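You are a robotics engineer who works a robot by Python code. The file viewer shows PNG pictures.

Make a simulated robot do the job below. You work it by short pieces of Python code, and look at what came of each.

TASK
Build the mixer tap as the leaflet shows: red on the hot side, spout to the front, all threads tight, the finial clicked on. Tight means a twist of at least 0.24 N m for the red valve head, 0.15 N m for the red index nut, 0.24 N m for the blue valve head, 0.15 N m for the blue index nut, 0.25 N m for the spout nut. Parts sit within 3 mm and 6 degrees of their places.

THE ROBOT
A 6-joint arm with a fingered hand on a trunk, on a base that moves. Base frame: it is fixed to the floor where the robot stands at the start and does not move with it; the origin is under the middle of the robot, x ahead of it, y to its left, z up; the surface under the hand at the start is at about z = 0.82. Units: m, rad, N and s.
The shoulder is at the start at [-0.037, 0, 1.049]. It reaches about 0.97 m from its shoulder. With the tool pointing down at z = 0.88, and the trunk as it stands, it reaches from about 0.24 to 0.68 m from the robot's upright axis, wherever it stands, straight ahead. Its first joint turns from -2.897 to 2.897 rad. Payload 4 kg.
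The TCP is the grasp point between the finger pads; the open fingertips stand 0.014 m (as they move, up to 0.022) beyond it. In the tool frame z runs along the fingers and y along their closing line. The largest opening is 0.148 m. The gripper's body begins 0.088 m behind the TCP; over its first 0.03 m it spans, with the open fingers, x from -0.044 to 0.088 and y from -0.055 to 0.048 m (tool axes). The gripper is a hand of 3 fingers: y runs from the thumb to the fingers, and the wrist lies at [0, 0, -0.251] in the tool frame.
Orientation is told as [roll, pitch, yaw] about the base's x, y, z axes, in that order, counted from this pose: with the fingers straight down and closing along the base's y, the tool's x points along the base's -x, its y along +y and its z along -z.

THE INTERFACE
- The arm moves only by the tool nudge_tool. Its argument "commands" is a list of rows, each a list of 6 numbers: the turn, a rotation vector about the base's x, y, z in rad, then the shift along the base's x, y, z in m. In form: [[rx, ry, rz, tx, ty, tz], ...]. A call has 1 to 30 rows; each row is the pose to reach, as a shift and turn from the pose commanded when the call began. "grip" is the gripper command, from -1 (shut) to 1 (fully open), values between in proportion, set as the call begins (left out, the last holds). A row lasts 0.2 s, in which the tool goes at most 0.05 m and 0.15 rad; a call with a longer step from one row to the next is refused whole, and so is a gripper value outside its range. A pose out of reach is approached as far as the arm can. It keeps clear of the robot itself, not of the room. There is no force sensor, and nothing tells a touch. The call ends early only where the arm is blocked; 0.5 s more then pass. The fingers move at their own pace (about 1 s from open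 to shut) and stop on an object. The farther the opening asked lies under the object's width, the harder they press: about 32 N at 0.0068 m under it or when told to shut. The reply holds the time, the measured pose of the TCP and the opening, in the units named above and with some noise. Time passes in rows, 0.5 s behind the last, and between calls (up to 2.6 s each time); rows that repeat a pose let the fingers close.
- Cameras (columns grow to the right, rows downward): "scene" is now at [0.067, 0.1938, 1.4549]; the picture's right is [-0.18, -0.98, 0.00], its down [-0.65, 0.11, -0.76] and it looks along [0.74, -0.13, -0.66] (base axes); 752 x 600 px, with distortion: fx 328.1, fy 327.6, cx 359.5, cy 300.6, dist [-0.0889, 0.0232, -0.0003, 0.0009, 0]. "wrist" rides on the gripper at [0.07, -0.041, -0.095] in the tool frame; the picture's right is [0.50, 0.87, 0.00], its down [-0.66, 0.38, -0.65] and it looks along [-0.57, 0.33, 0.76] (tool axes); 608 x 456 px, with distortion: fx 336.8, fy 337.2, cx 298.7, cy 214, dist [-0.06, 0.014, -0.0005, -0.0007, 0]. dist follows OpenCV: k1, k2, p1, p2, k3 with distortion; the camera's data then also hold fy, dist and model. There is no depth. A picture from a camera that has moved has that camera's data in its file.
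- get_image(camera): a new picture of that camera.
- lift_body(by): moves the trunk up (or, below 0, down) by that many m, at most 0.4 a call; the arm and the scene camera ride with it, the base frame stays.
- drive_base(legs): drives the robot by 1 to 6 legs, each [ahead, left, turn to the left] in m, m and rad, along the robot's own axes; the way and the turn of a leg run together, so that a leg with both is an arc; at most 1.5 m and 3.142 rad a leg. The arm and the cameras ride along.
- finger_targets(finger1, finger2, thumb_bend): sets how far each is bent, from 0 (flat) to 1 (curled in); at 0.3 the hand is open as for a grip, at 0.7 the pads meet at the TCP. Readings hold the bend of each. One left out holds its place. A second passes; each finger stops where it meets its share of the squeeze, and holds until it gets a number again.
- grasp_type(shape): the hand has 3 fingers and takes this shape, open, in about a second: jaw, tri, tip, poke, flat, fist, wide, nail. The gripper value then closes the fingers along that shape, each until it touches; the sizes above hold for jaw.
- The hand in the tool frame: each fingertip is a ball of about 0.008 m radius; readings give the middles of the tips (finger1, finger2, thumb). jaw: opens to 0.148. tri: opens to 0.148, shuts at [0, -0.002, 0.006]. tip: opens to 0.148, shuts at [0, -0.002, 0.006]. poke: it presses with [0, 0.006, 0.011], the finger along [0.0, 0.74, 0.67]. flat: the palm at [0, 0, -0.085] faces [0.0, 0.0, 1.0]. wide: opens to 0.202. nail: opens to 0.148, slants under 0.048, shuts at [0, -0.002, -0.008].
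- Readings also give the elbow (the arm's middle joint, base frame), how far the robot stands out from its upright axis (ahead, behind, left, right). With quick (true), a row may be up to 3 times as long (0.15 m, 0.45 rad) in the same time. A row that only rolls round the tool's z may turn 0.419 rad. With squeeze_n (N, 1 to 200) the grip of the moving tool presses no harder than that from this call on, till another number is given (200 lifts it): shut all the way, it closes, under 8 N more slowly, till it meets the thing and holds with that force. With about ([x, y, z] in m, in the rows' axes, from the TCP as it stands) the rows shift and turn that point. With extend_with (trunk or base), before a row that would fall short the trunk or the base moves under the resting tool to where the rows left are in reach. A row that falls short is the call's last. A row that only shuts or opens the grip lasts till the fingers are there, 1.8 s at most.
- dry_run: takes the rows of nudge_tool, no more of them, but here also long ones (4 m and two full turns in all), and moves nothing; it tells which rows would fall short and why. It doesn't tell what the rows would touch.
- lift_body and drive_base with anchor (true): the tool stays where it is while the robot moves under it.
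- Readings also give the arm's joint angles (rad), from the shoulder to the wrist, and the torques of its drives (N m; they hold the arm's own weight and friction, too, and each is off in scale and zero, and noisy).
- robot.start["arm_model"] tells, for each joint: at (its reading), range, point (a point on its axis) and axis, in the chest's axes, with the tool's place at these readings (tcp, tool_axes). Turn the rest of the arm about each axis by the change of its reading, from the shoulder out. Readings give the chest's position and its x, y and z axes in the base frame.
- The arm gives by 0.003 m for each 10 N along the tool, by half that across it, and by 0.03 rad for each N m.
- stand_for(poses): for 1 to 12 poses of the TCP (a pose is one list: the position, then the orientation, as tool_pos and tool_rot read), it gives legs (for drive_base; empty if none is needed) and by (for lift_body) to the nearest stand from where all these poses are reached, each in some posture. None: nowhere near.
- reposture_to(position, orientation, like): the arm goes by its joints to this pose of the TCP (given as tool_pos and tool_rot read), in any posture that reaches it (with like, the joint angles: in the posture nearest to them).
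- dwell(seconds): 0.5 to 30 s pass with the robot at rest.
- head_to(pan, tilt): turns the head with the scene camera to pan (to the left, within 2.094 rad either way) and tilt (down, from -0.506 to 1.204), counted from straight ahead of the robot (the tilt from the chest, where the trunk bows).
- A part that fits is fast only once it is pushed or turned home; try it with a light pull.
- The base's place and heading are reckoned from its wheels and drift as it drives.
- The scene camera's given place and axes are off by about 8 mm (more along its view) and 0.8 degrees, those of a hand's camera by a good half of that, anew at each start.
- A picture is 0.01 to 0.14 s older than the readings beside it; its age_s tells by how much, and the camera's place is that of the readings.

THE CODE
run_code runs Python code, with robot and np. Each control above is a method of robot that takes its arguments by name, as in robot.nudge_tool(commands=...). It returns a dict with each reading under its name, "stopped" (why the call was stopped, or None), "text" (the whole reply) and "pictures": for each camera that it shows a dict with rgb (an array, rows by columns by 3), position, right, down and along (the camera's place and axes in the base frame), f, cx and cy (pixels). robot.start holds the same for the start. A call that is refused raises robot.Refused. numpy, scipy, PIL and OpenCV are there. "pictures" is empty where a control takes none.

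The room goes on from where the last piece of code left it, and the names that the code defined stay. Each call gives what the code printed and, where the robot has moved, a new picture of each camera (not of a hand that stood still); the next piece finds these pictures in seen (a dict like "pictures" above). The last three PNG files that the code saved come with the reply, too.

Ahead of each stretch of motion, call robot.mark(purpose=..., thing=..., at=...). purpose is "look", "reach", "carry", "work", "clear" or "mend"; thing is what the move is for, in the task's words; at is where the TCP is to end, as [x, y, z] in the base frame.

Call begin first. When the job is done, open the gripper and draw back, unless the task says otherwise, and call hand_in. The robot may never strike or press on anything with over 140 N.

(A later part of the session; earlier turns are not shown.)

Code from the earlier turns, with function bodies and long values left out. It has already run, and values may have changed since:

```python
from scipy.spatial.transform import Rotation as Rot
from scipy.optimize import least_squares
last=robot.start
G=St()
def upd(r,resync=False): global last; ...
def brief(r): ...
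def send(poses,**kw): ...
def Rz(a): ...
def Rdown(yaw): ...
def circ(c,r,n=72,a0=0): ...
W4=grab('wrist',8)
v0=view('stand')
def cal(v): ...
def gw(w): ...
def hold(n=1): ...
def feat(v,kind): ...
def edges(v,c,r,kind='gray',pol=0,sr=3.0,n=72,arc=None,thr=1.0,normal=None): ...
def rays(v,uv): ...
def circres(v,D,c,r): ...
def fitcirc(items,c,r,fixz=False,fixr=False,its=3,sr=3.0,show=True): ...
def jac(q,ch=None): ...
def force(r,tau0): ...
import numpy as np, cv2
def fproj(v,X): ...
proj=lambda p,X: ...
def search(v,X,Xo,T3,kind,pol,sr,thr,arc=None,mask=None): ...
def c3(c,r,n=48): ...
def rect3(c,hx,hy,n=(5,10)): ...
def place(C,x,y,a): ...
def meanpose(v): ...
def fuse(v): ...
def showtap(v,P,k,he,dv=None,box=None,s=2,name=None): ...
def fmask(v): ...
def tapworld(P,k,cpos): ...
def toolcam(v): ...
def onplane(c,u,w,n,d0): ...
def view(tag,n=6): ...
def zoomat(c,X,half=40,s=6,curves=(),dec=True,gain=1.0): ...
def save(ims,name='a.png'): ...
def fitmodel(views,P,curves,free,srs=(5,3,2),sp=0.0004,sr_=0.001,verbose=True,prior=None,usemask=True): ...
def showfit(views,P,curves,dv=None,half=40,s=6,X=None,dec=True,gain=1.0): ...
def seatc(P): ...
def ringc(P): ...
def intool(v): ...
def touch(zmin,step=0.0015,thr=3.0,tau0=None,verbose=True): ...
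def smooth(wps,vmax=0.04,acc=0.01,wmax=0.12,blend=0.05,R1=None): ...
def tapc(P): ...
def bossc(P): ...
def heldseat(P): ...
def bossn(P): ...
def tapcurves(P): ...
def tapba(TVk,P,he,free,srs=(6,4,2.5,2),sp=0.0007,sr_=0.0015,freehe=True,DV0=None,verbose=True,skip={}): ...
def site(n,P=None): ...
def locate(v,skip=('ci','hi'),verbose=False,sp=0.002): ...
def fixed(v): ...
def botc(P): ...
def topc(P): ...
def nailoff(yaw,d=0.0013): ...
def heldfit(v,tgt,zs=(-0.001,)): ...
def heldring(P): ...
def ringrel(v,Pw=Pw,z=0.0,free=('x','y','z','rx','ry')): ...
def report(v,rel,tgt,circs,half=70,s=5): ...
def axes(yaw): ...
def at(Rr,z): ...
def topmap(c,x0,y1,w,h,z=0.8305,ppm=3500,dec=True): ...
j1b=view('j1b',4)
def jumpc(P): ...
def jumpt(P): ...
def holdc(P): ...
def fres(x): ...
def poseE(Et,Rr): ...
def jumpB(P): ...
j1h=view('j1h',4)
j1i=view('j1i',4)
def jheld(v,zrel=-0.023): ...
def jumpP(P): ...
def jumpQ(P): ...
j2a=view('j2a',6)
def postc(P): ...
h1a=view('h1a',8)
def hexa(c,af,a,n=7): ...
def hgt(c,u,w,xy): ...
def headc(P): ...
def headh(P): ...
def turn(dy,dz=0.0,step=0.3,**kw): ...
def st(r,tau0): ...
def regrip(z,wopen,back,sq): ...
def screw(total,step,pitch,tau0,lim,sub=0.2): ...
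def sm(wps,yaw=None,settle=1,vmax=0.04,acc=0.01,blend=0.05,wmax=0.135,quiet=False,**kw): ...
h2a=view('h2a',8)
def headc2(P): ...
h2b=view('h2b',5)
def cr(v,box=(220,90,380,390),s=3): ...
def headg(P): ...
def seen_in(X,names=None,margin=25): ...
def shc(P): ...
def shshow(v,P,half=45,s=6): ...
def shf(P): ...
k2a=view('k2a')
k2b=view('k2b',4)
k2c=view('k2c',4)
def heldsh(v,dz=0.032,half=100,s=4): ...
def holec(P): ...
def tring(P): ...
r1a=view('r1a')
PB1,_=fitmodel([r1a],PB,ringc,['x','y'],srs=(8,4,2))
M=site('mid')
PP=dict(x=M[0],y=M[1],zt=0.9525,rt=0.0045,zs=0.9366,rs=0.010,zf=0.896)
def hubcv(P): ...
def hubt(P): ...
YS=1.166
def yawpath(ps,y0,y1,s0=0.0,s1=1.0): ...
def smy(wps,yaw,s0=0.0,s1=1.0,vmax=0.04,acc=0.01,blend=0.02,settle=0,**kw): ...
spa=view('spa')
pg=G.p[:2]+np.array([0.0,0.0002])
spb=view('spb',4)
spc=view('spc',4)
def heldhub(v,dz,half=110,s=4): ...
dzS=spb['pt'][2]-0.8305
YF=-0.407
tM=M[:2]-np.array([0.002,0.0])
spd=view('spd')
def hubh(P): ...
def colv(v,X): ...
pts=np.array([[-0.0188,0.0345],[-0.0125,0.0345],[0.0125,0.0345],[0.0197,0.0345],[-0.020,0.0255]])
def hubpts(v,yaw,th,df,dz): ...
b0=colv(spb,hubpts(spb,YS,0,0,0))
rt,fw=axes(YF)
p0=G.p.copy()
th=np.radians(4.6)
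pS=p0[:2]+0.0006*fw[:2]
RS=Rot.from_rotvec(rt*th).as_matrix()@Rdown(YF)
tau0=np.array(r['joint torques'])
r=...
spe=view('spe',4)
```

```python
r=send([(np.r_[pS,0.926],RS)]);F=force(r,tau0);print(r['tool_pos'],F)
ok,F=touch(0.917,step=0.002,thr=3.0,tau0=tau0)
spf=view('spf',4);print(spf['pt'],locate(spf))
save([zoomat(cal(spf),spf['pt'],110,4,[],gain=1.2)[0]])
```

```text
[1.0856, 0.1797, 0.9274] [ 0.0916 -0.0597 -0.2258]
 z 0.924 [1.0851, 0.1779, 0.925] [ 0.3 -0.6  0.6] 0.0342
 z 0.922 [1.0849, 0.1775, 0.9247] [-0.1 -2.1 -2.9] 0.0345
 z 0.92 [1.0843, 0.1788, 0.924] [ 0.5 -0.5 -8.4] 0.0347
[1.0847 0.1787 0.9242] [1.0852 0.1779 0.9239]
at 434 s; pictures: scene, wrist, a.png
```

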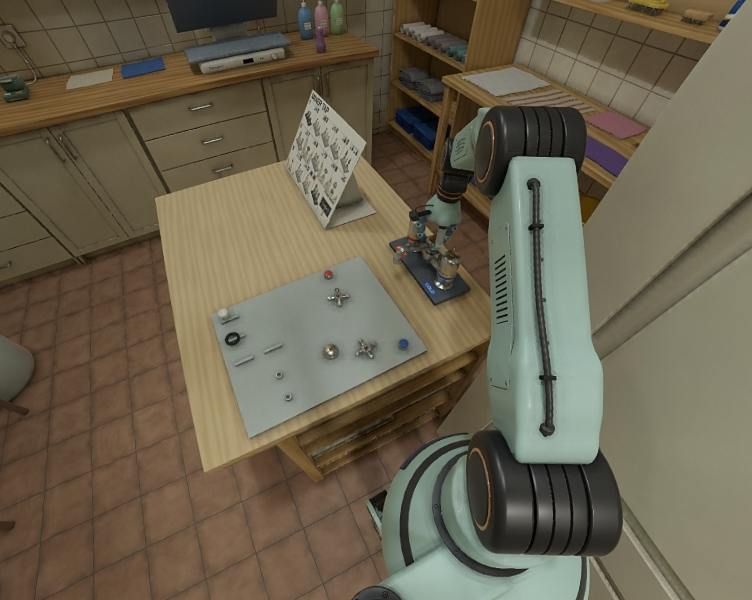

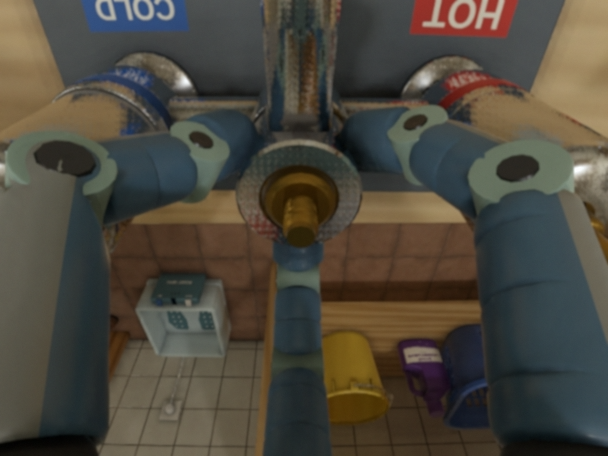

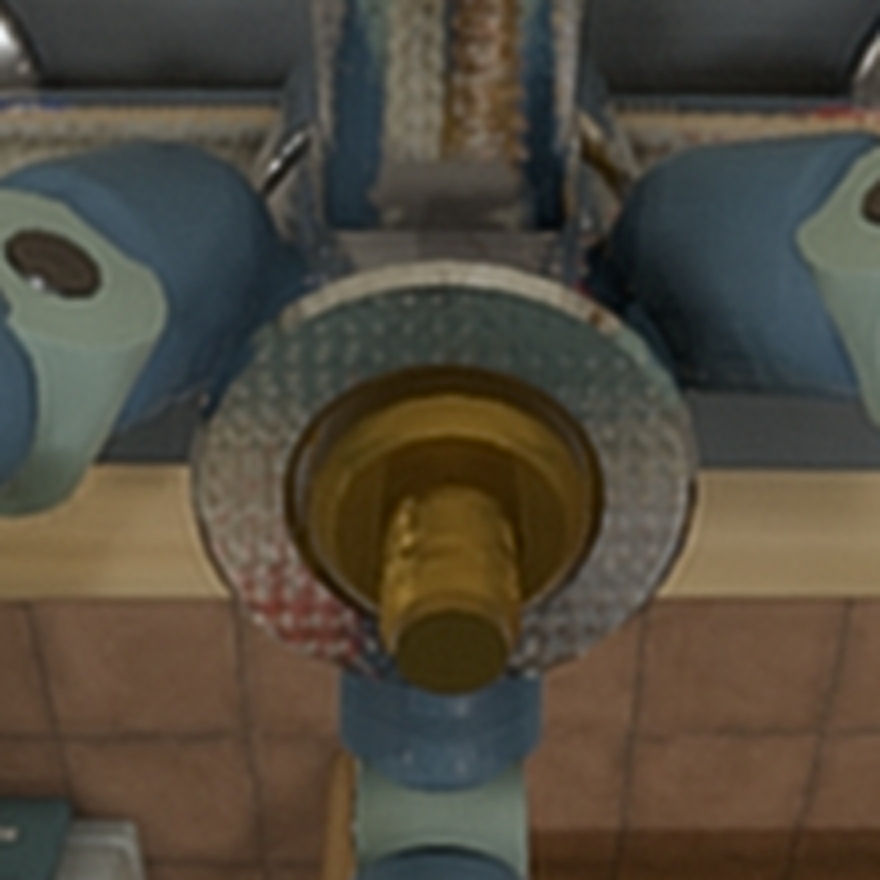

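```python
ims=[topmap(cal(v),0.465,0.215,0.10,0.14,z=0.8365,ppm=4500) for v in(h2a,spa,W4)]
save(ims)
```

```text
at 434 s; pictures: a.png
```

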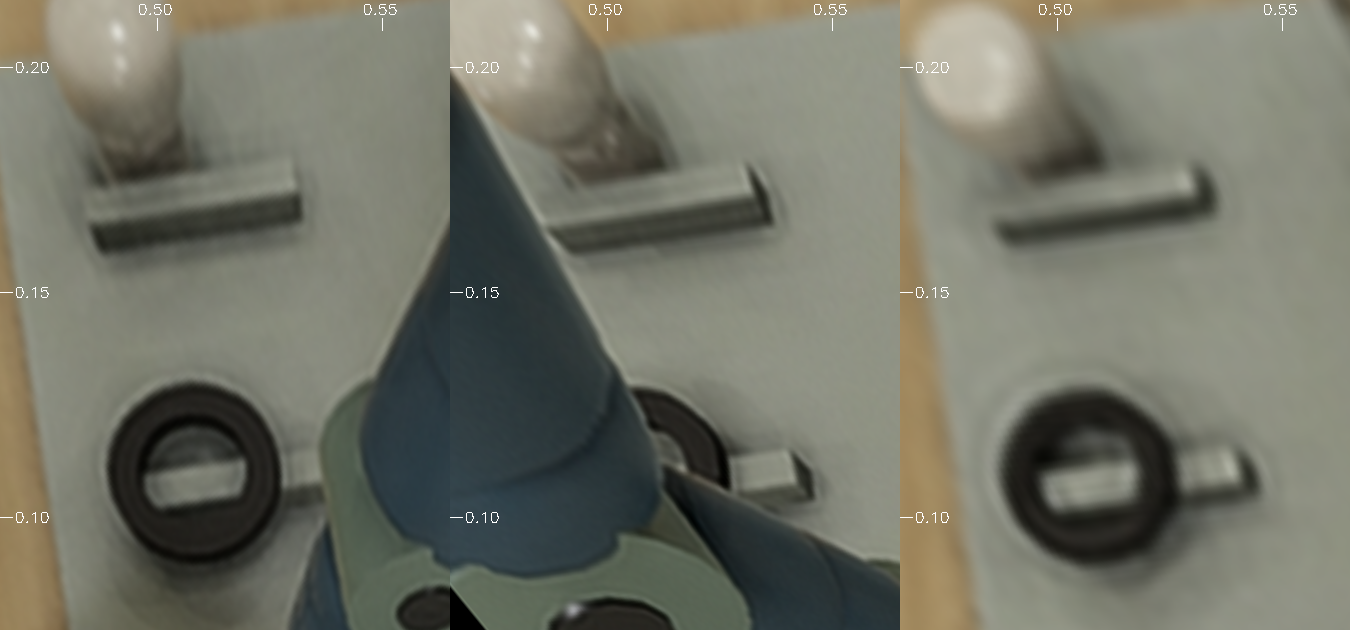

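```python
robot.mark(purpose='clear',thing='spout',at=[float(pS[0]),float(pS[1]),0.985])
r=send([(np.r_[pS,0.9235],RS)]*2,grip=gw(0.05));print(brief(r))
ps=[(np.r_[pS,0.9235+0.0615*u],Rot.from_rotvec(rt*th*(1-u)).as_matrix()@Rdown(YF)) for u in(0.06,0.2,0.42,0.66,0.87,1.0)]
r=send(ps);print(brief(r))
spg=view('spg',6);print(locate(spg))
save([zoomat(cal(spg),spg['pt']-[0,0,0.04],110,4,[],gain=1.2)[0]])
```

```text
p [1.0844 0.1787 0.9235] rpy [-0.037  0.072 -0.407] w 0.0511 q [ 0.5   0.9   0.    1.26  0.13  0.96 -0.05] stop None t 434.5
p [1.0837 0.1776 0.9855] rpy [ 0.002  0.    -0.406] w 0.0525 q [0.48 0.78 0.   1.3  0.04 1.   0.03] stop None t 436.1
[1.0838 0.1776 0.9856]
at 436 s; pictures: scene, wrist, a.png
```

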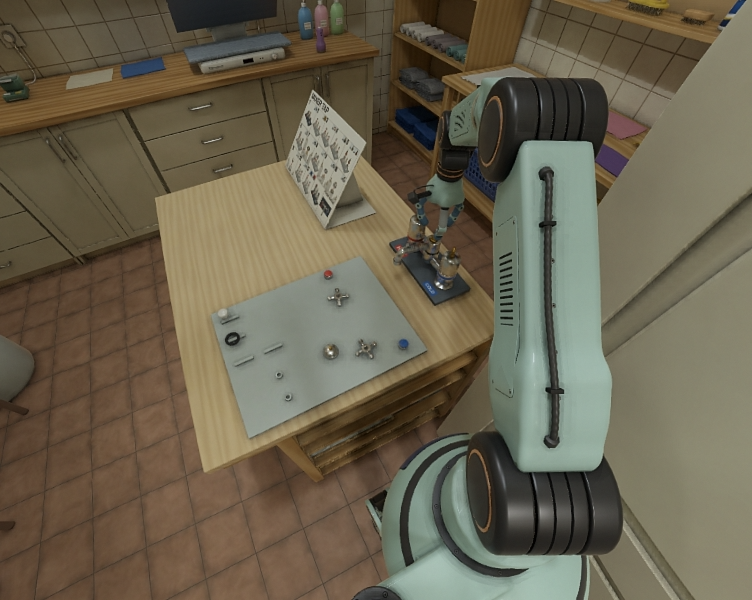

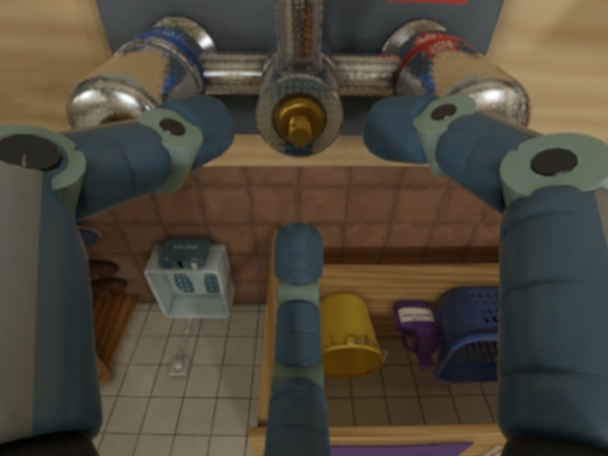

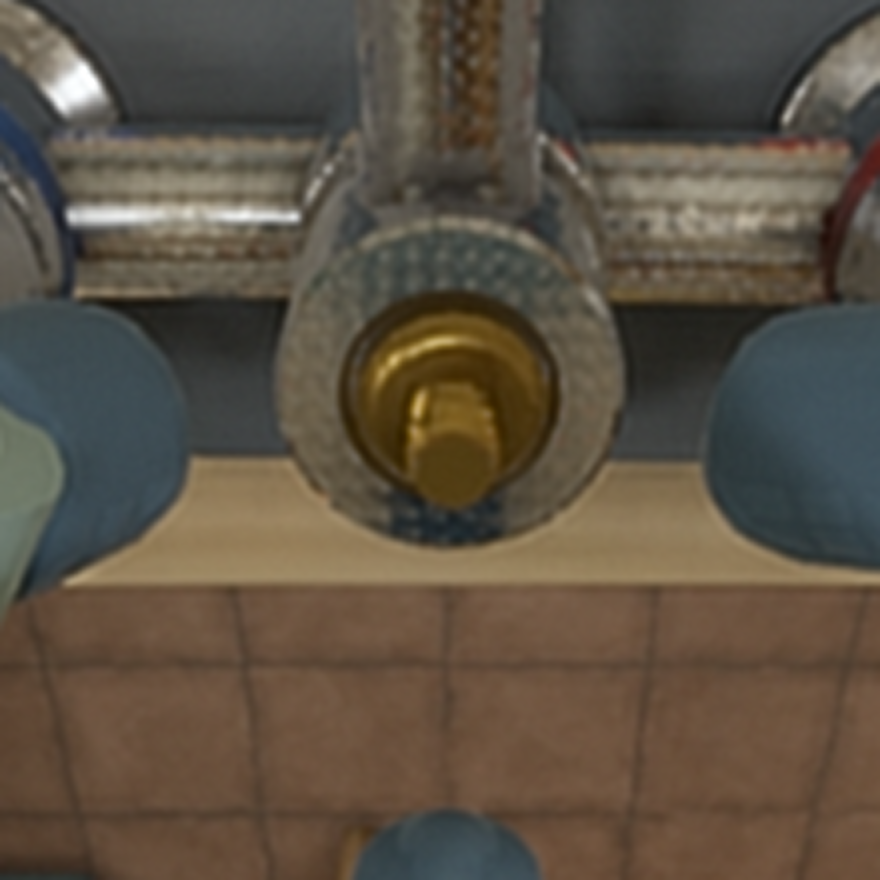

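```python
R2=np.array([0.508,0.1085,0.8365]);YR=0.637;t1=R2[:2]-nailoff(YR,0.0012)[:2]-np.array([0.002,-0.0005])
robot.mark(purpose='reach',thing='second black ring',at=[float(t1[0]),float(t1[1]),0.834])
r=smy([[G.p[0]-0.13,G.p[1]-0.015,0.99],[t1[0]+0.03,t1[1]+0.004,0.95],[t1[0],t1[1],0.915]],YR,s0=0.15,blend=0.02)
r=robot.grasp_type(shape='nail');upd(r)
r=sm([[t1[0],t1[1],0.895],[t1[0],t1[1],0.868]],vmax=0.01,acc=0.004,grip=gw(0.043),settle=1)
r2a=view('r2a')
PB2_,_=fitmodel([r2a],dict(PB1,x=R2[0],y=R2[1],z=0.8365,rx=0,ry=0),heldring,['x','y','z'],srs=(8,4,2));print(r2a['pt'],G.p,r['fingertips'])
PB2_,_=fitmodel([r2a],dict(PB1,x=R2[0],y=R2[1],z=0.8365,rx=0,ry=0),heldring,['x','y'],srs=(8,4,2))
save(showfit([r2a],PB2_,heldring,half=90,s=4))
```

```text
19 0.04 p [0.5057 0.1106 0.9148] rpy [0.    0.001 0.64 ] w 0.0525 q [-0.5   0.92  0.    1.25 -0.04  0.92  0.  ] stop None t 440.3
9 p [0.507  0.1098 0.8687] rpy [0.    0.003 0.64 ] w 0.0452 q [-0.5   1.    0.    1.24 -0.04  0.84  0.  ] stop None t 443.5
   r2a  {'top': (34, 0.11), 'bot': (30, 0.1), 'it': (11, 0.46), 'ib': (33, 0.16)}
x=506.95(0.06) y=106.90(0.10) z=839.16(0.20)
[0.5067 0.1101 0.8685] [0.5053 0.11   0.868 ] [[0.0237, 0.0138, -0.009], [-0.0242, 0.0141, -0.0081], [-0.0003, -0.0316, -0.0085]]
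   r2a  {'top': (34, 0.74), 'bot': (29, 1.37), 'it': (12, 0.42), 'ib': (34, 0.1)}
x=507.47(0.06) y=108.41(0.06)
at 444 s; pictures: scene, wrist, a.png
```

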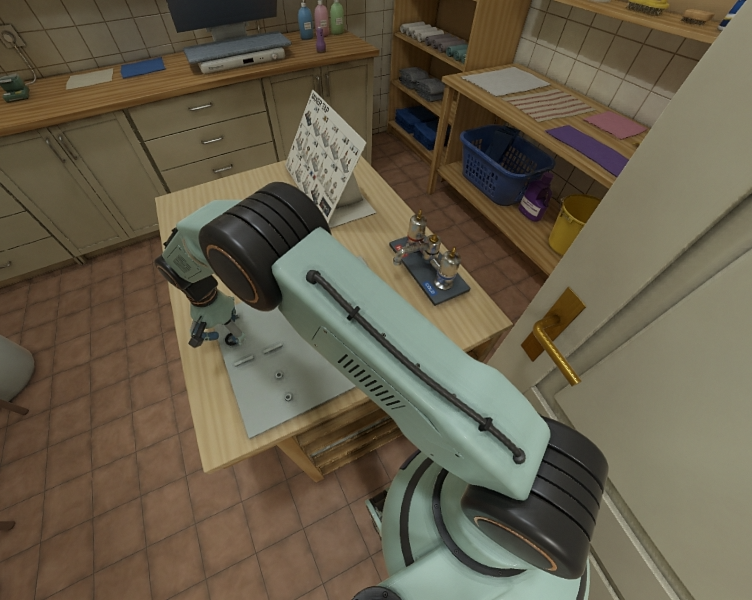

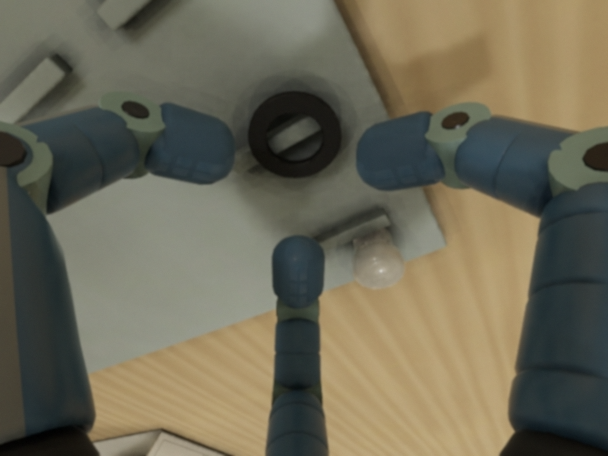

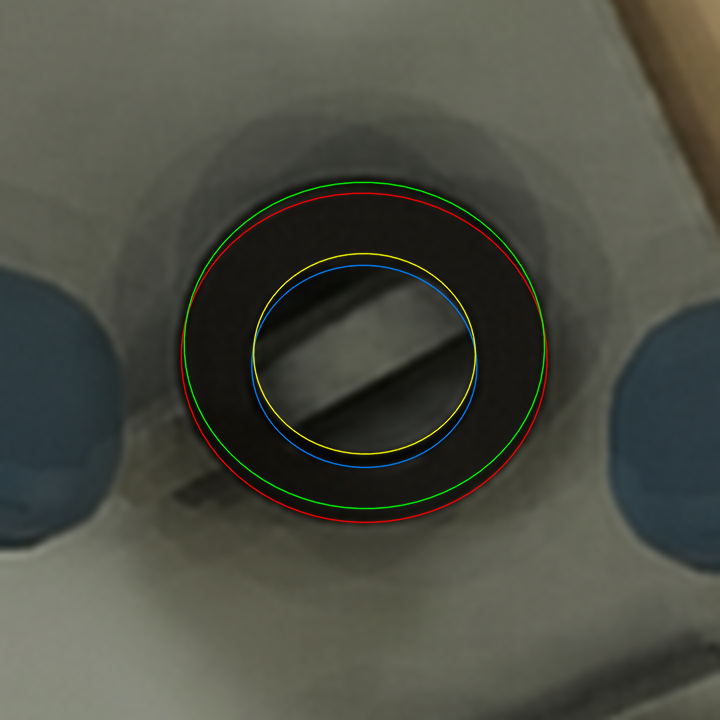

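```python
Pa,_=fitmodel([r1a],dict(PB1,rx=0,ry=0),heldring,['x','y','z'],srs=(6,4,2))
Pb,_=fitmodel([r2a],dict(PB1,x=R2[0],y=R2[1],z=0.8375,rx=0,ry=0),heldring,['x','y','z'],srs=(6,4,2))
Pb2,_=fitmodel([r2a],dict(Pb),heldring,['x','y','z','rx','ry'],srs=(4,2))
print('bias',Pa['z']-0.8305)
Pc,dv=fitmodel([r2a,h2a,j1i,j1h,j2a],dict(Pb,ro=0.0188),heldring,['x','y','z','ro','ri'],srs=(6,4,2))
Pd,dv=fitmodel([r1a,h2b,j1i,j1h,j1b],dict(Pa,ro=0.0188),heldring,['x','y','z','ro','ri'],srs=(6,4,2))
```

```text
r1a  {'top': (34, 0.08), 'bot': (30, 0.19), 'it': (32, 0.43), 'ib': (34, 0.11)}
x=612.17(0.11) y=128.60(0.04) z=831.76(0.20)
   r2a  {'top': (34, 0.11), 'bot': (30, 0.1), 'it': (11, 0.46), 'ib': (33, 0.16)}
x=506.95(0.06) y=106.90(0.10) z=839.16(0.20)
   r2a  {'top': (34, 0.14), 'bot': (30, 0.1), 'it': (10, 0.28), 'ib': (34, 0.13)}
x=506.92(0.09) y=106.83(0.18) z=839.29(0.37) rx=0.32(10.27) ry=11.31(8.93)
bias 0.001256494981615175
   r2a [ 0.3  0.2 -0.3 -0.1 -0.   0. ] {'top': (34, 0.11), 'bot': (30, 0.12), 'it': (11, 0.14), 'ib': (33, 0.11)}
   h2a [-0.7 -0.4  0.2 -0.2  0.5  0.4] {'top': (34, 0.2), 'bot': (32, 0.1), 'it': (15, 0.13), 'ib': (32, 0.19)}
   j1i [-0.1  0.1  0.1  0.   0.1  0. ] {'top': (21, 0.07), 'bot': (26, 0.18), 'it': (31, 0.35), 'ib': (26, 0.15)}
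   j1h [ 0.4  0.1 -0.2 -0.3 -0.3 -0.4] {'top': (15, 0.09), 'bot': (21, 0.17), 'it': (30, 0.17), 'ib': (27, 0.05)}
   j2a [ 0.1  0.   0.3  0.2  0.1 -0.1] {'top': (35, 0.15), 'bot': (30, 0.4), 'it': (33, 0.08), 'ib': (35, 0.15)}
x=507.77(0.22) y=108.44(0.46) z=836.20(0.41) ro=19.01(0.07) ri=11.55(0.04)
   r1a [-0.1  0.1 -0.8 -0.   0.1  0. ] {'top': (34, 0.08), 'bot': (30, 0.2), 'it': (32, 0.24), 'ib': (34, 0.06)}
   h2b [ 0.1 -0.   0.  -0.1 -0.1 -0.1] {'top': (20, 0.09), 'bot': (21, 0.09), 'it': (21, 0.08), 'ib': (22, 0.22)}
   j1i [-0.3  0.   0.3  0.3  0.   0.3] {'top': (35, 0.05), 'bot': (33, 0.12), 'it': (33, 0.13), 'ib': (35, 0.07)}
   j1h [ 0.3 -0.2  0.  -0.1 -0.1 -0.3] {'top': (35, 0.13), 'bot': (33, 0.11), 'it': (33, 0.12), 'ib': (35, 0.09)}
   j1b [-0.1  0.1  0.4  0.3 -0.   0.1] {'top': (35, 0.14), 'bot': (33, 0.1), 'it': (33, 0.13), 'ib': (35, 0.04)}
x=613.17(0.23) y=128.84(0.42) z=828.93(0.35) ro=18.90(0.06) ri=11.56(0.04)
at 444 s; pictures: none, as the robot has not moved
```

```python
pg=G.p[:2]+np.array([-0.0002,-0.0015])
r=sm([[pg[0],pg[1],0.855],[pg[0],pg[1],0.8346]],vmax=0.01,acc=0.004,blend=0.004,settle=1)
r2b=view('r2b',6);print(r2b['pt']);X,P_=ringrel(r2b,Pw=PB1,z=0.002,free=('x','y','z'))
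save(showfit([r2b],P_,heldring,half=90,s=4))
```

```text
7 p [0.5062 0.1077 0.8346] rpy [0.    0.003 0.64 ] w 0.0458 q [-0.5   1.06  0.    1.23 -0.04  0.8   0.01] stop None t 445.1
[0.506  0.1084 0.8347]
r2b rel [ 1.07 -1.39  4.24] tilt [0. 0.] w 0.0458
at 445 s; pictures: scene, wrist, a.png
```

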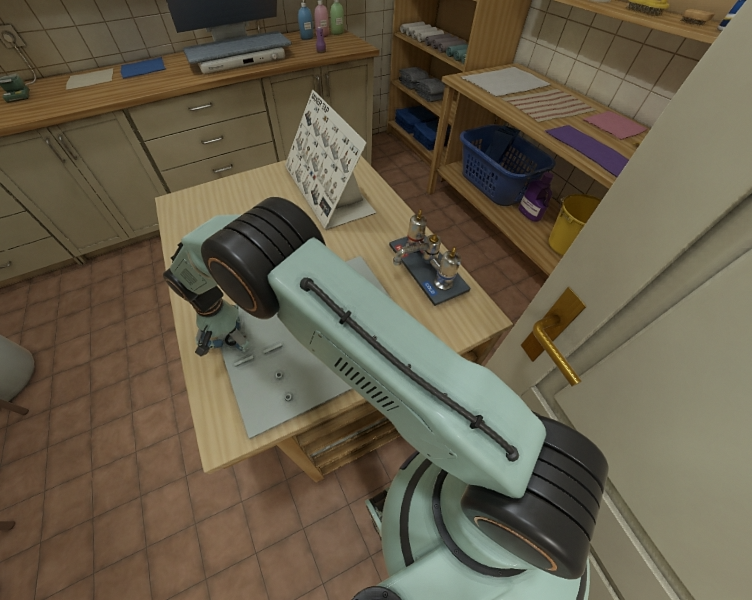

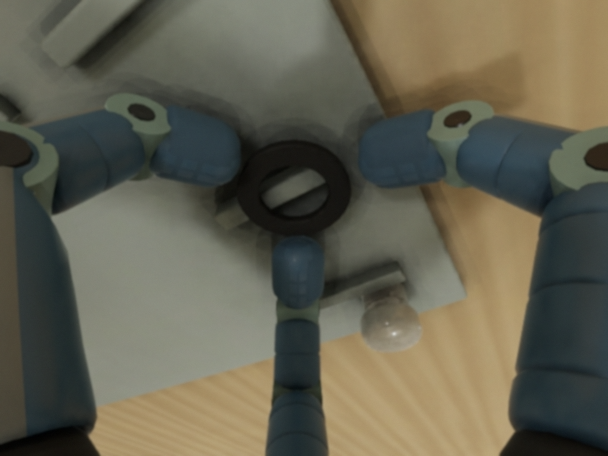

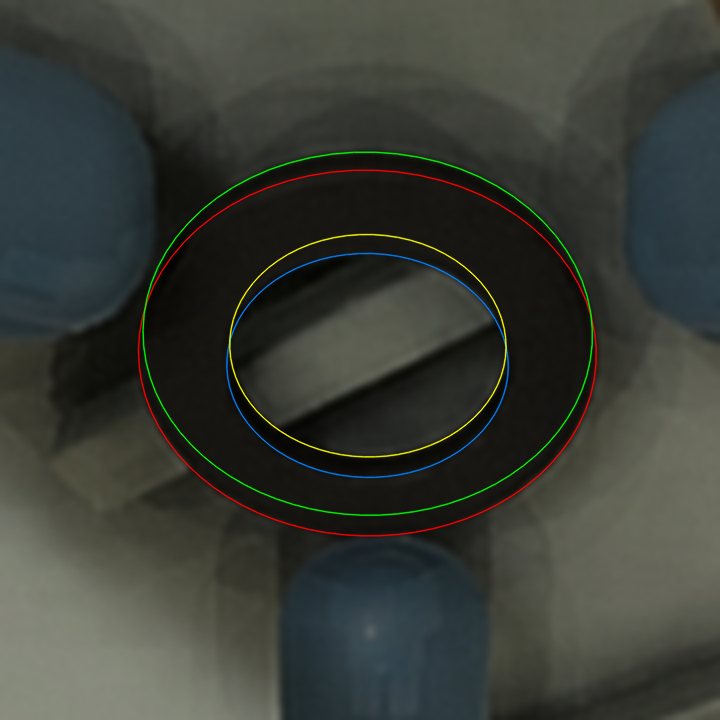

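```python
r=send([(G.p+[0.0002,-0.0002,0.0017],G.R)]*2,grip=-1,squeeze_n=5);print(brief(r),r['fingertips'])
if r['width']>0.037: r=send(hold(1));print(brief(r))
robot.mark(purpose='carry',thing='second black ring',at=[1.0842,0.1785,0.934])
r=send([(G.p+[0,0,0.008*i],G.R) for i in(1,2,3)]);print(brief(r),r['fingertips'])
r2c=view('r2c',4);X,P_=ringrel(r2c,Pw=PB1,z=0.002);save(showfit([r2c],P_,heldring,half=90,s=4))
```

```text
p [0.5062 0.108  0.8348] rpy [0.    0.003 0.64 ] w 0.0313 q [-0.5   1.05  0.    1.23 -0.04  0.8   0.01] stop None t 446.0 [[0.0202, 0.0104, -0.0078], [-0.0206, 0.0121, -0.0086], [-0.0003, -0.0247, -0.0073]]
p [0.5076 0.1078 0.8603] rpy [0.    0.003 0.64 ] w 0.0308 q [-0.5   1.01  0.    1.25 -0.04  0.83  0.  ] stop None t 447.0 [[0.0188, 0.0107, -0.008], [-0.0205, 0.011, -0.0079], [-0.0003, -0.0247, -0.0073]]
r2c rel [ 1.07 -2.35  2.34] tilt [-0.3 -1.8] w 0.0308
at 447 s; pictures: scene, wrist, a.png
```

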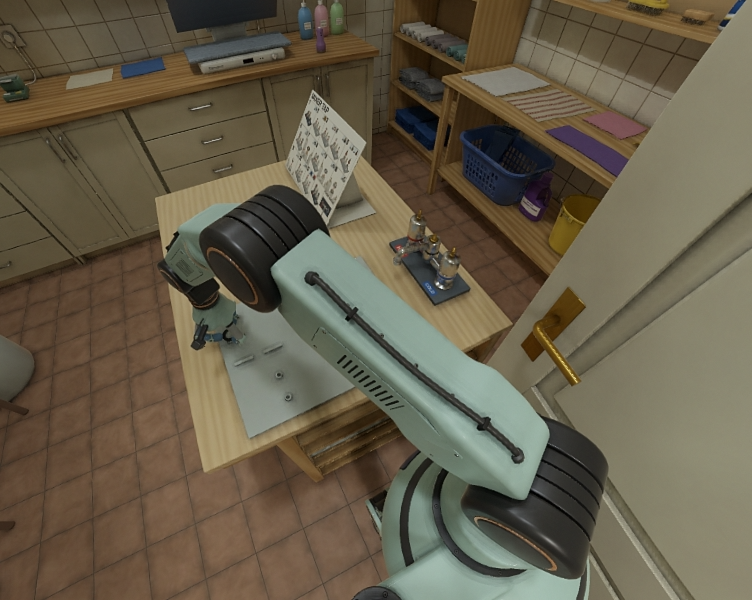

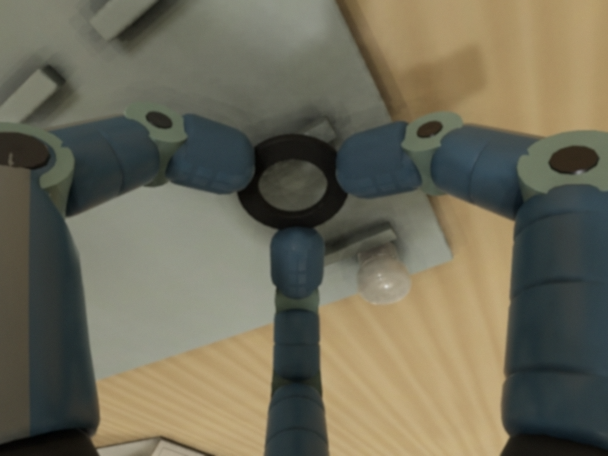

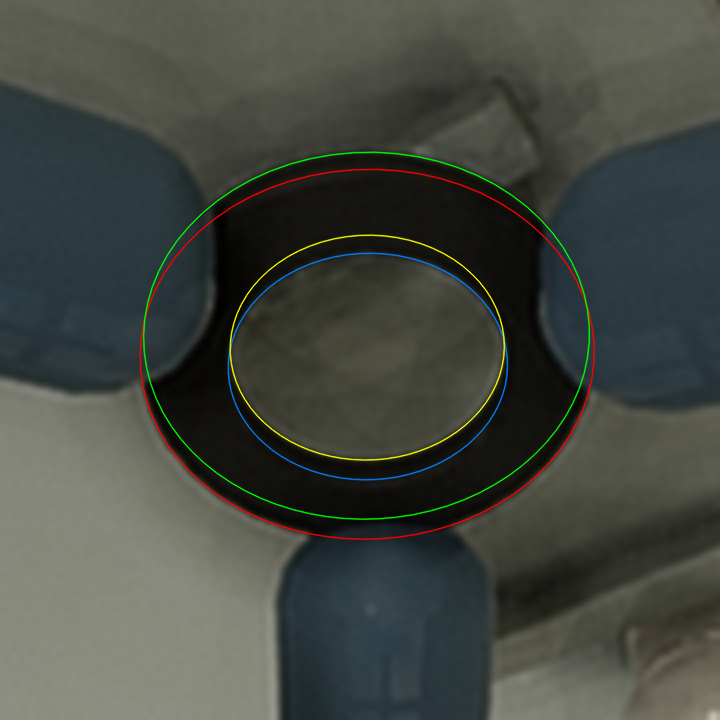

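```python
relR=Rz(YF-YR)@(X-r2c['pt']);tM=M[:2]-0.8*relR[:2]-np.array([0.002,0.0]);print(relR,tM)
r=smy([[pg[0]+0.003,pg[1],0.91],[0.62,0.12,0.98],[tM[0]-0.03,tM[1]-0.003,0.98],[tM[0],tM[1],0.977],[tM[0],tM[1],0.945]],YF,s0=0.1,s1=0.75,vmax=0.028,acc=0.005,blend=0.014,settle=1)
r2d=view('r2d');print(locate(r2d),r2d['pt'],G.p);X,P_=ringrel(r2d,Pw=PB1,z=0.002)
print('post - ring',(M[:2]-(X-r2d['pt']+r2d['P'])[:2])*1000,(M[:2]-X[:2])*1000)
save(showfit([r2d],P_,heldring,half=90,s=4,gain=1.3)+showfit([r2d],PP,postc,half=90,s=4,gain=1.3))
```

```text
[-0.0015 -0.0021  0.0023] [1.0834 0.1802]
30 0.028 p [1.0857 0.1812 0.945 ] rpy [ 0.    -0.006 -0.402] w 0.0307 q [0.47 0.85 0.   1.29 0.03 0.94 0.03] stop None t 453.5
[1.0856 0.1803 0.9464] [1.0855 0.1809 0.9459] [1.0834 0.1802 0.945 ]
r2d rel [-1.57 -2.41  1.54] tilt [ 0.  -4.2] w 0.0307
post - ring [0.1629 0.6234] [ 0.2335 -0.0033]
at 454 s; pictures: scene, wrist, a.png
```

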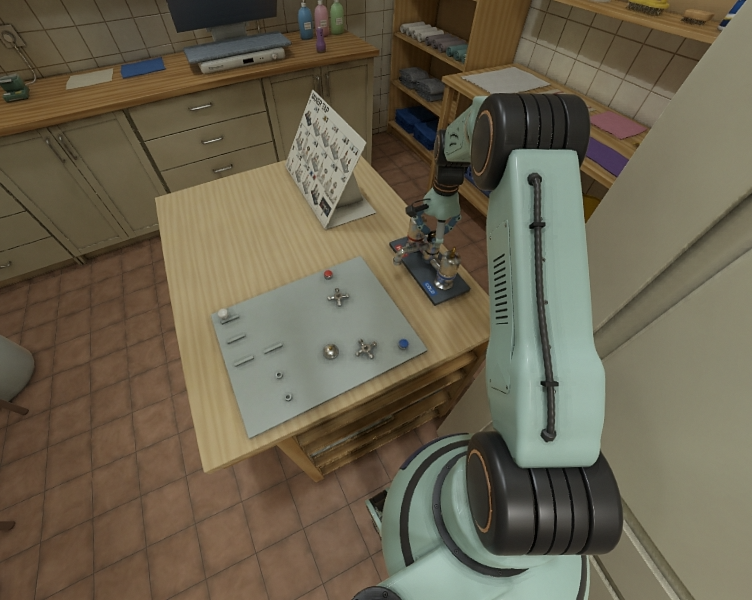

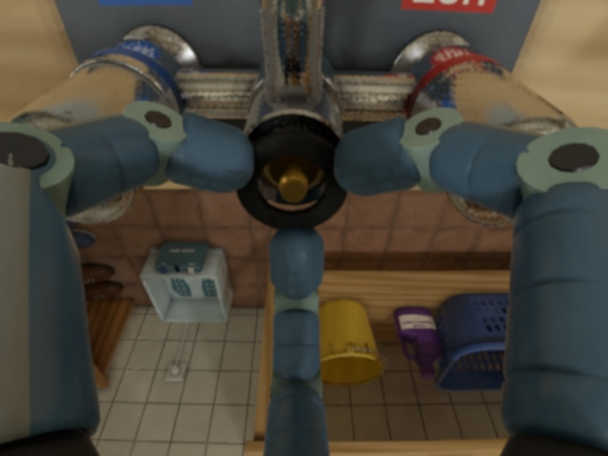

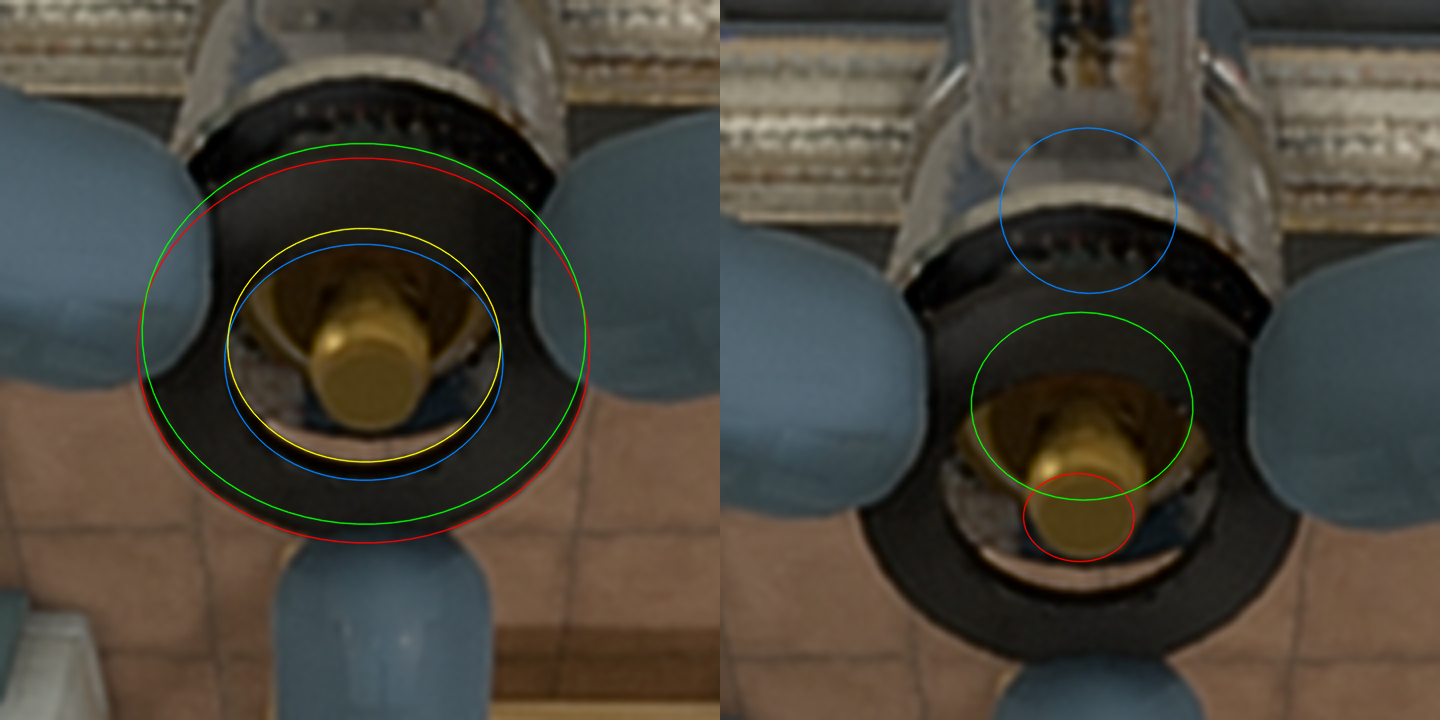

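```python
pm=G.p[:2]+np.array([0.0,0.0006]);tau0=np.array(last['joint torques'])
r=sm([[pm[0],pm[1],0.937]],vmax=0.004,acc=0.003,settle=0);F=force(r,tau0);print(F)
ok,F=touch(0.929,step=0.0015,thr=1.5,tau0=tau0)
r2e=view('r2e',4);X,P_=ringrel(r2e,Pw=PB1,z=0.002);print(X)
robot.mark(purpose='clear',thing='second black ring',at=[float(pm[0]),float(pm[1]),0.98])
r=send([(G.p+[0,0,0.0005],G.R)]*3,grip=gw(0.043));print(brief(r))
r=sm([[pm[0],pm[1],0.98]],vmax=0.014,acc=0.005,settle=0)
r2f=view('r2f',6);print(locate(r2f))
save(showfit([r2e],P_,heldring,half=90,s=4,gain=1.3)+[zoomat(cal(fixed(r2f)),np.r_[M[:2],0.935],60,6,[circ(np.r_[M[:2],0.9375],0.0188)],gain=1.3)[0]])
```

```text
4 p [1.0858 0.1795 0.9389] rpy [ 0.    -0.006 -0.402] w 0.0301 q [0.47 0.86 0.   1.29 0.03 0.93 0.03] stop None t 454.6
[ 0.1945  0.0334 -0.1983]
 z 0.9355 [1.0843, 0.1806, 0.9372] [ 0.5 -0.  -3. ] 0.0303
r2e rel [-0.88 -2.66  1.18] tilt [ 1.  -0.1] w 0.0303
[1.0841 0.1782 0.9385]
p [1.0842 0.1805 0.9368] rpy [ 0.    -0.006 -0.402] w 0.0417 q [0.47 0.86 0.   1.29 0.03 0.93 0.03] stop None t 456.4
6 p [1.0857 0.1818 0.98  ] rpy [ 0.    -0.006 -0.402] w 0.0417 q [0.47 0.8  0.   1.28 0.03 1.   0.03] stop None t 457.9
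[1.0857 0.1808 0.981 ]
at 458 s; pictures: scene, wrist, a.png
```

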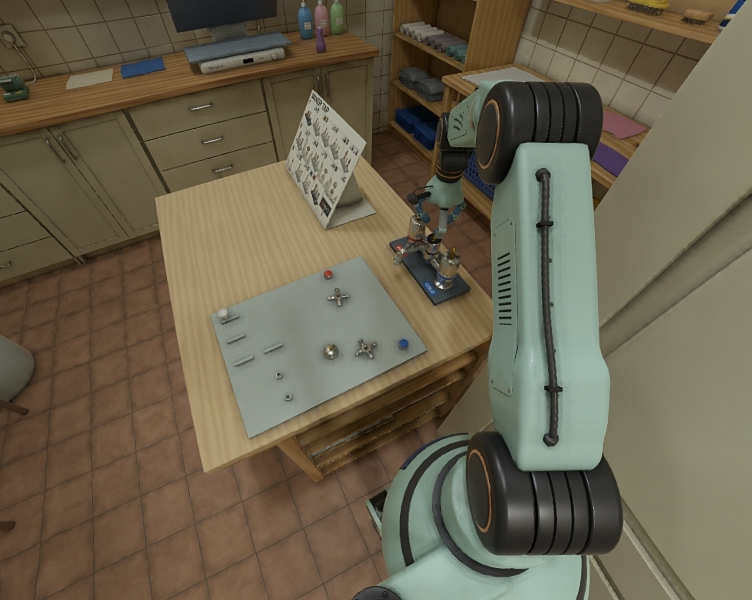

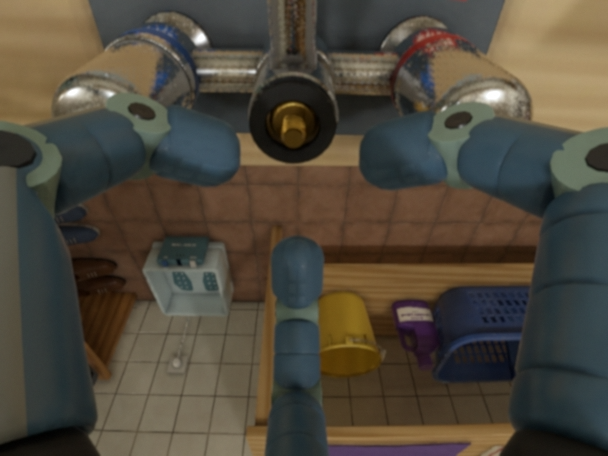

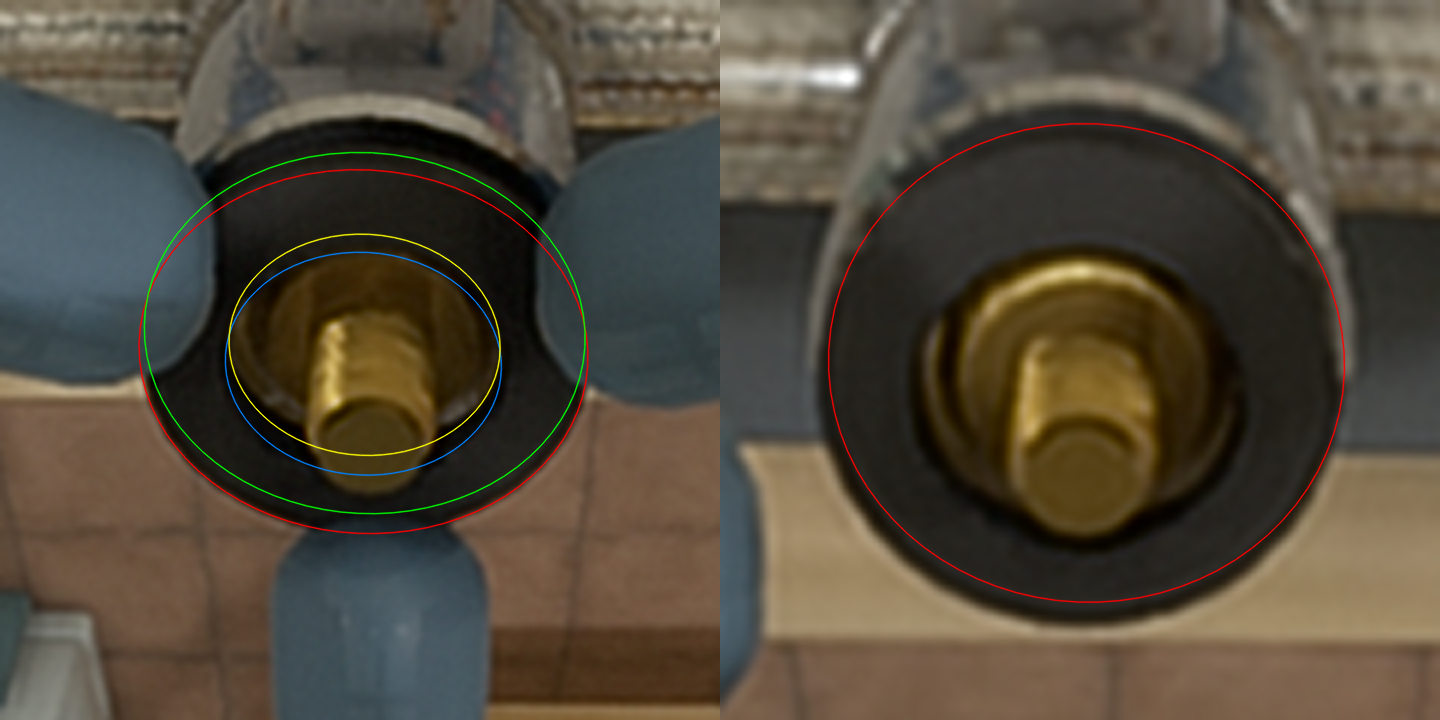

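```python
N0=np.array([0.735,-0.005,0.8305])
L=seen_in(N0+[0,0,0.015]);print([(a,b) for a,b,c_ in L][:16])
def nutcv(P):
    x,y,z=P['x'],P['y'],P['z'];return [circ([x,y,z],P['r']),circ([x,y,z+P['h']],P['r']),circ([x,y,z+P['H']],P['rp'])]
PN=dict(x=0.735,y=-0.005,z=0.8305,r=0.017,h=0.015,H=0.038,rp=0.0035)
vs=[globals()[b] for a,b,c_ in L[:4]]
save([zoomat(cal(v),N0+[0,0,0.015],45,5,[],gain=1.2)[0] for v in vs],'a.png')
save([zoomat(cal(v),N0+[0,0,0.015],45,5,nutcv(PN),gain=1.2)[0] for v in vs],'b.png')
```

```text
[(0.186, 'j2h'), (0.19, 'h1a'), (0.199, 'j2i'), (0.208, 'j1a'), (0.251, 'k2b'), (0.275, 'k2c'), (0.291, 'k2a'), (0.324, 'v0'), (0.324, 'c0'), (0.33, 'W5'), (0.362, 'W4'), (0.38, 'h2f'), (0.402, 'h2i'), (0.404, 'h2e'), (0.404, 'h2h'), (0.412, 'h2g')]
at 458 s; pictures: a.png, b.png
```

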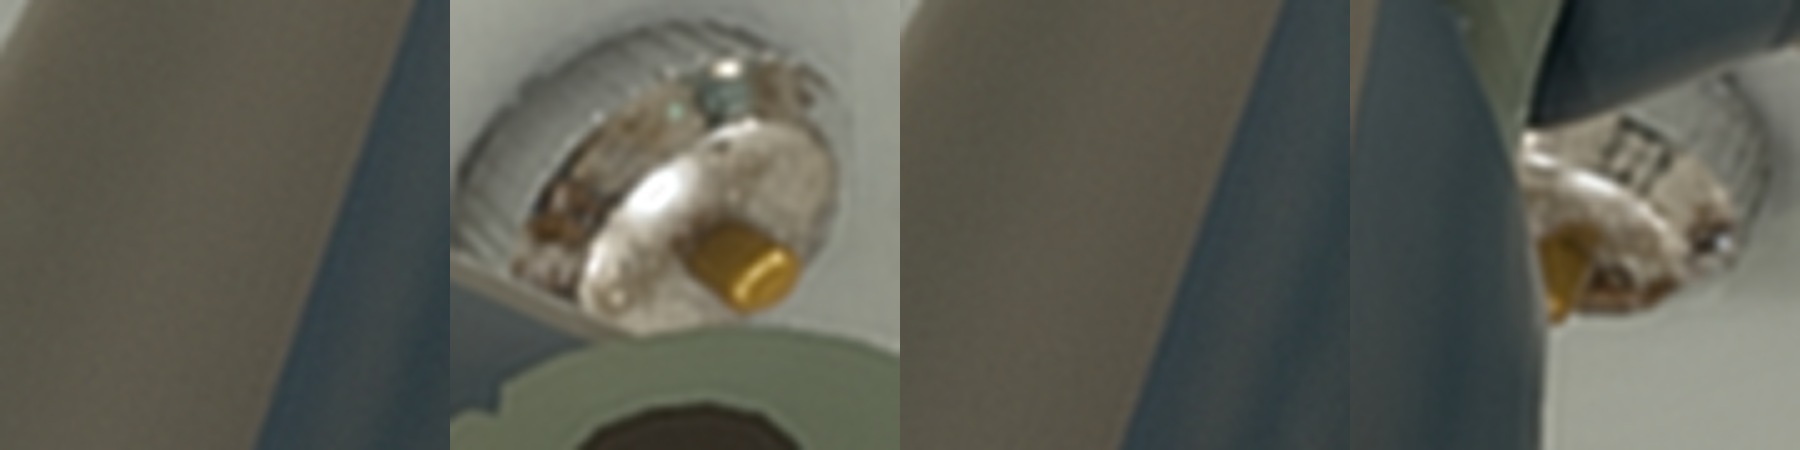

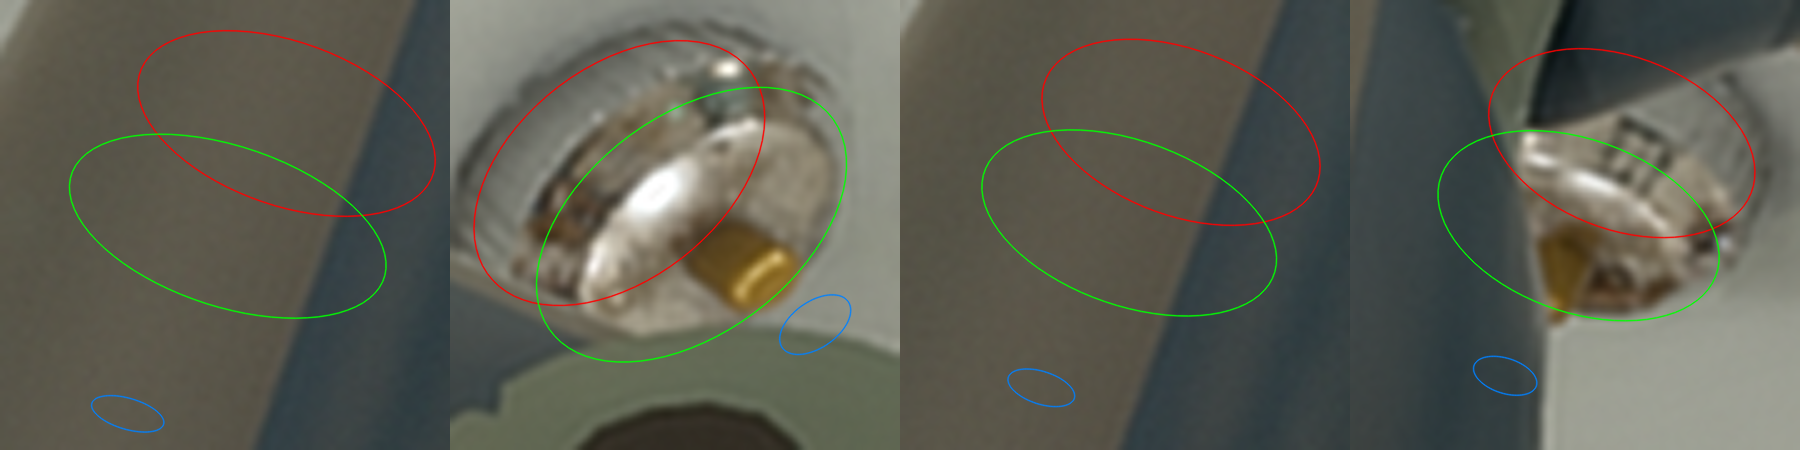

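```python
def nutc(P):
    x,y,z=P['x'],P['y'],P['z'];return {'foot':(c3([x,y,z],P['r'],96),'gray',1,[(200,340)]),'peg':(c3([x,y,z+P['H']],P['rp'],24),'yel',-1,[(0,180)])}
vs=[h1a,k2b,k2c,k2a,v0,W4]
PN,dv=fitmodel(vs,dict(PN,r=0.0195,H=0.029),nutc,['x','y','r','H','rp'],srs=(6,4,2))
def nutcv(P):
    x,y,z=P['x'],P['y'],P['z'];return [circ([x,y,z],P['r']),circ([x,y,z+P['h']],P['r']),circ([x,y,z+P['H']],P['rp']),circ([x,y,z+P['h2']],P['r2'])]
PN.update(h=0.012,h2=0.019,r2=0.014)
save([zoomat(cal(v),N0+[0,0,0.015],hf,s_,nutcv(PN),gain=1.2)[0] for v,hf,s_ in[(h1a,50,5),(k2b,36,7),(k2c,36,7)]],'a.png')
save([zoomat(cal(v),N0+[0,0,0.015],hf,s_,[],gain=1.2)[0] for v,hf,s_ in[(h1a,50,5),(k2b,36,7),(k2c,36,7)]],'b.png')
```

```text
h1a [-0.5 -0.4  0.5 -0.6  0.7  0.2] {'foot': (36, 0.6), 'peg': (12, 0.72)}
   k2b [ 0.   0.3  0.3  0.1 -0.3  0.3] {'foot': (13, 1.01), 'peg': (12, 0.14)}
   k2c [ 0.1  0.6  0.3  0.3 -0.3  0.6] {'foot': (15, 0.41), 'peg': (12, 0.28)}
   k2a [ 0.1  0.1  0.1  0.  -0.2  0.1] {'foot': (30, 0.47), 'peg': (12, 0.3)}
   stand [ 0.2 -0.3 -0.2 -0.4 -0.4  0.2] {'foot': (25, 0.09), 'peg': (12, 0.59)}
   W4 [ 0.  -0.3 -0.1 -0.7 -0.1  0.1] {'foot': (35, 0.14), 'peg': (12, 0.1)}
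x=734.18(0.26) y=-5.08(0.22) r=20.04(0.16) H=28.95(0.18) rp=3.42(0.14)
at 458 s; pictures: a.png, b.png
```

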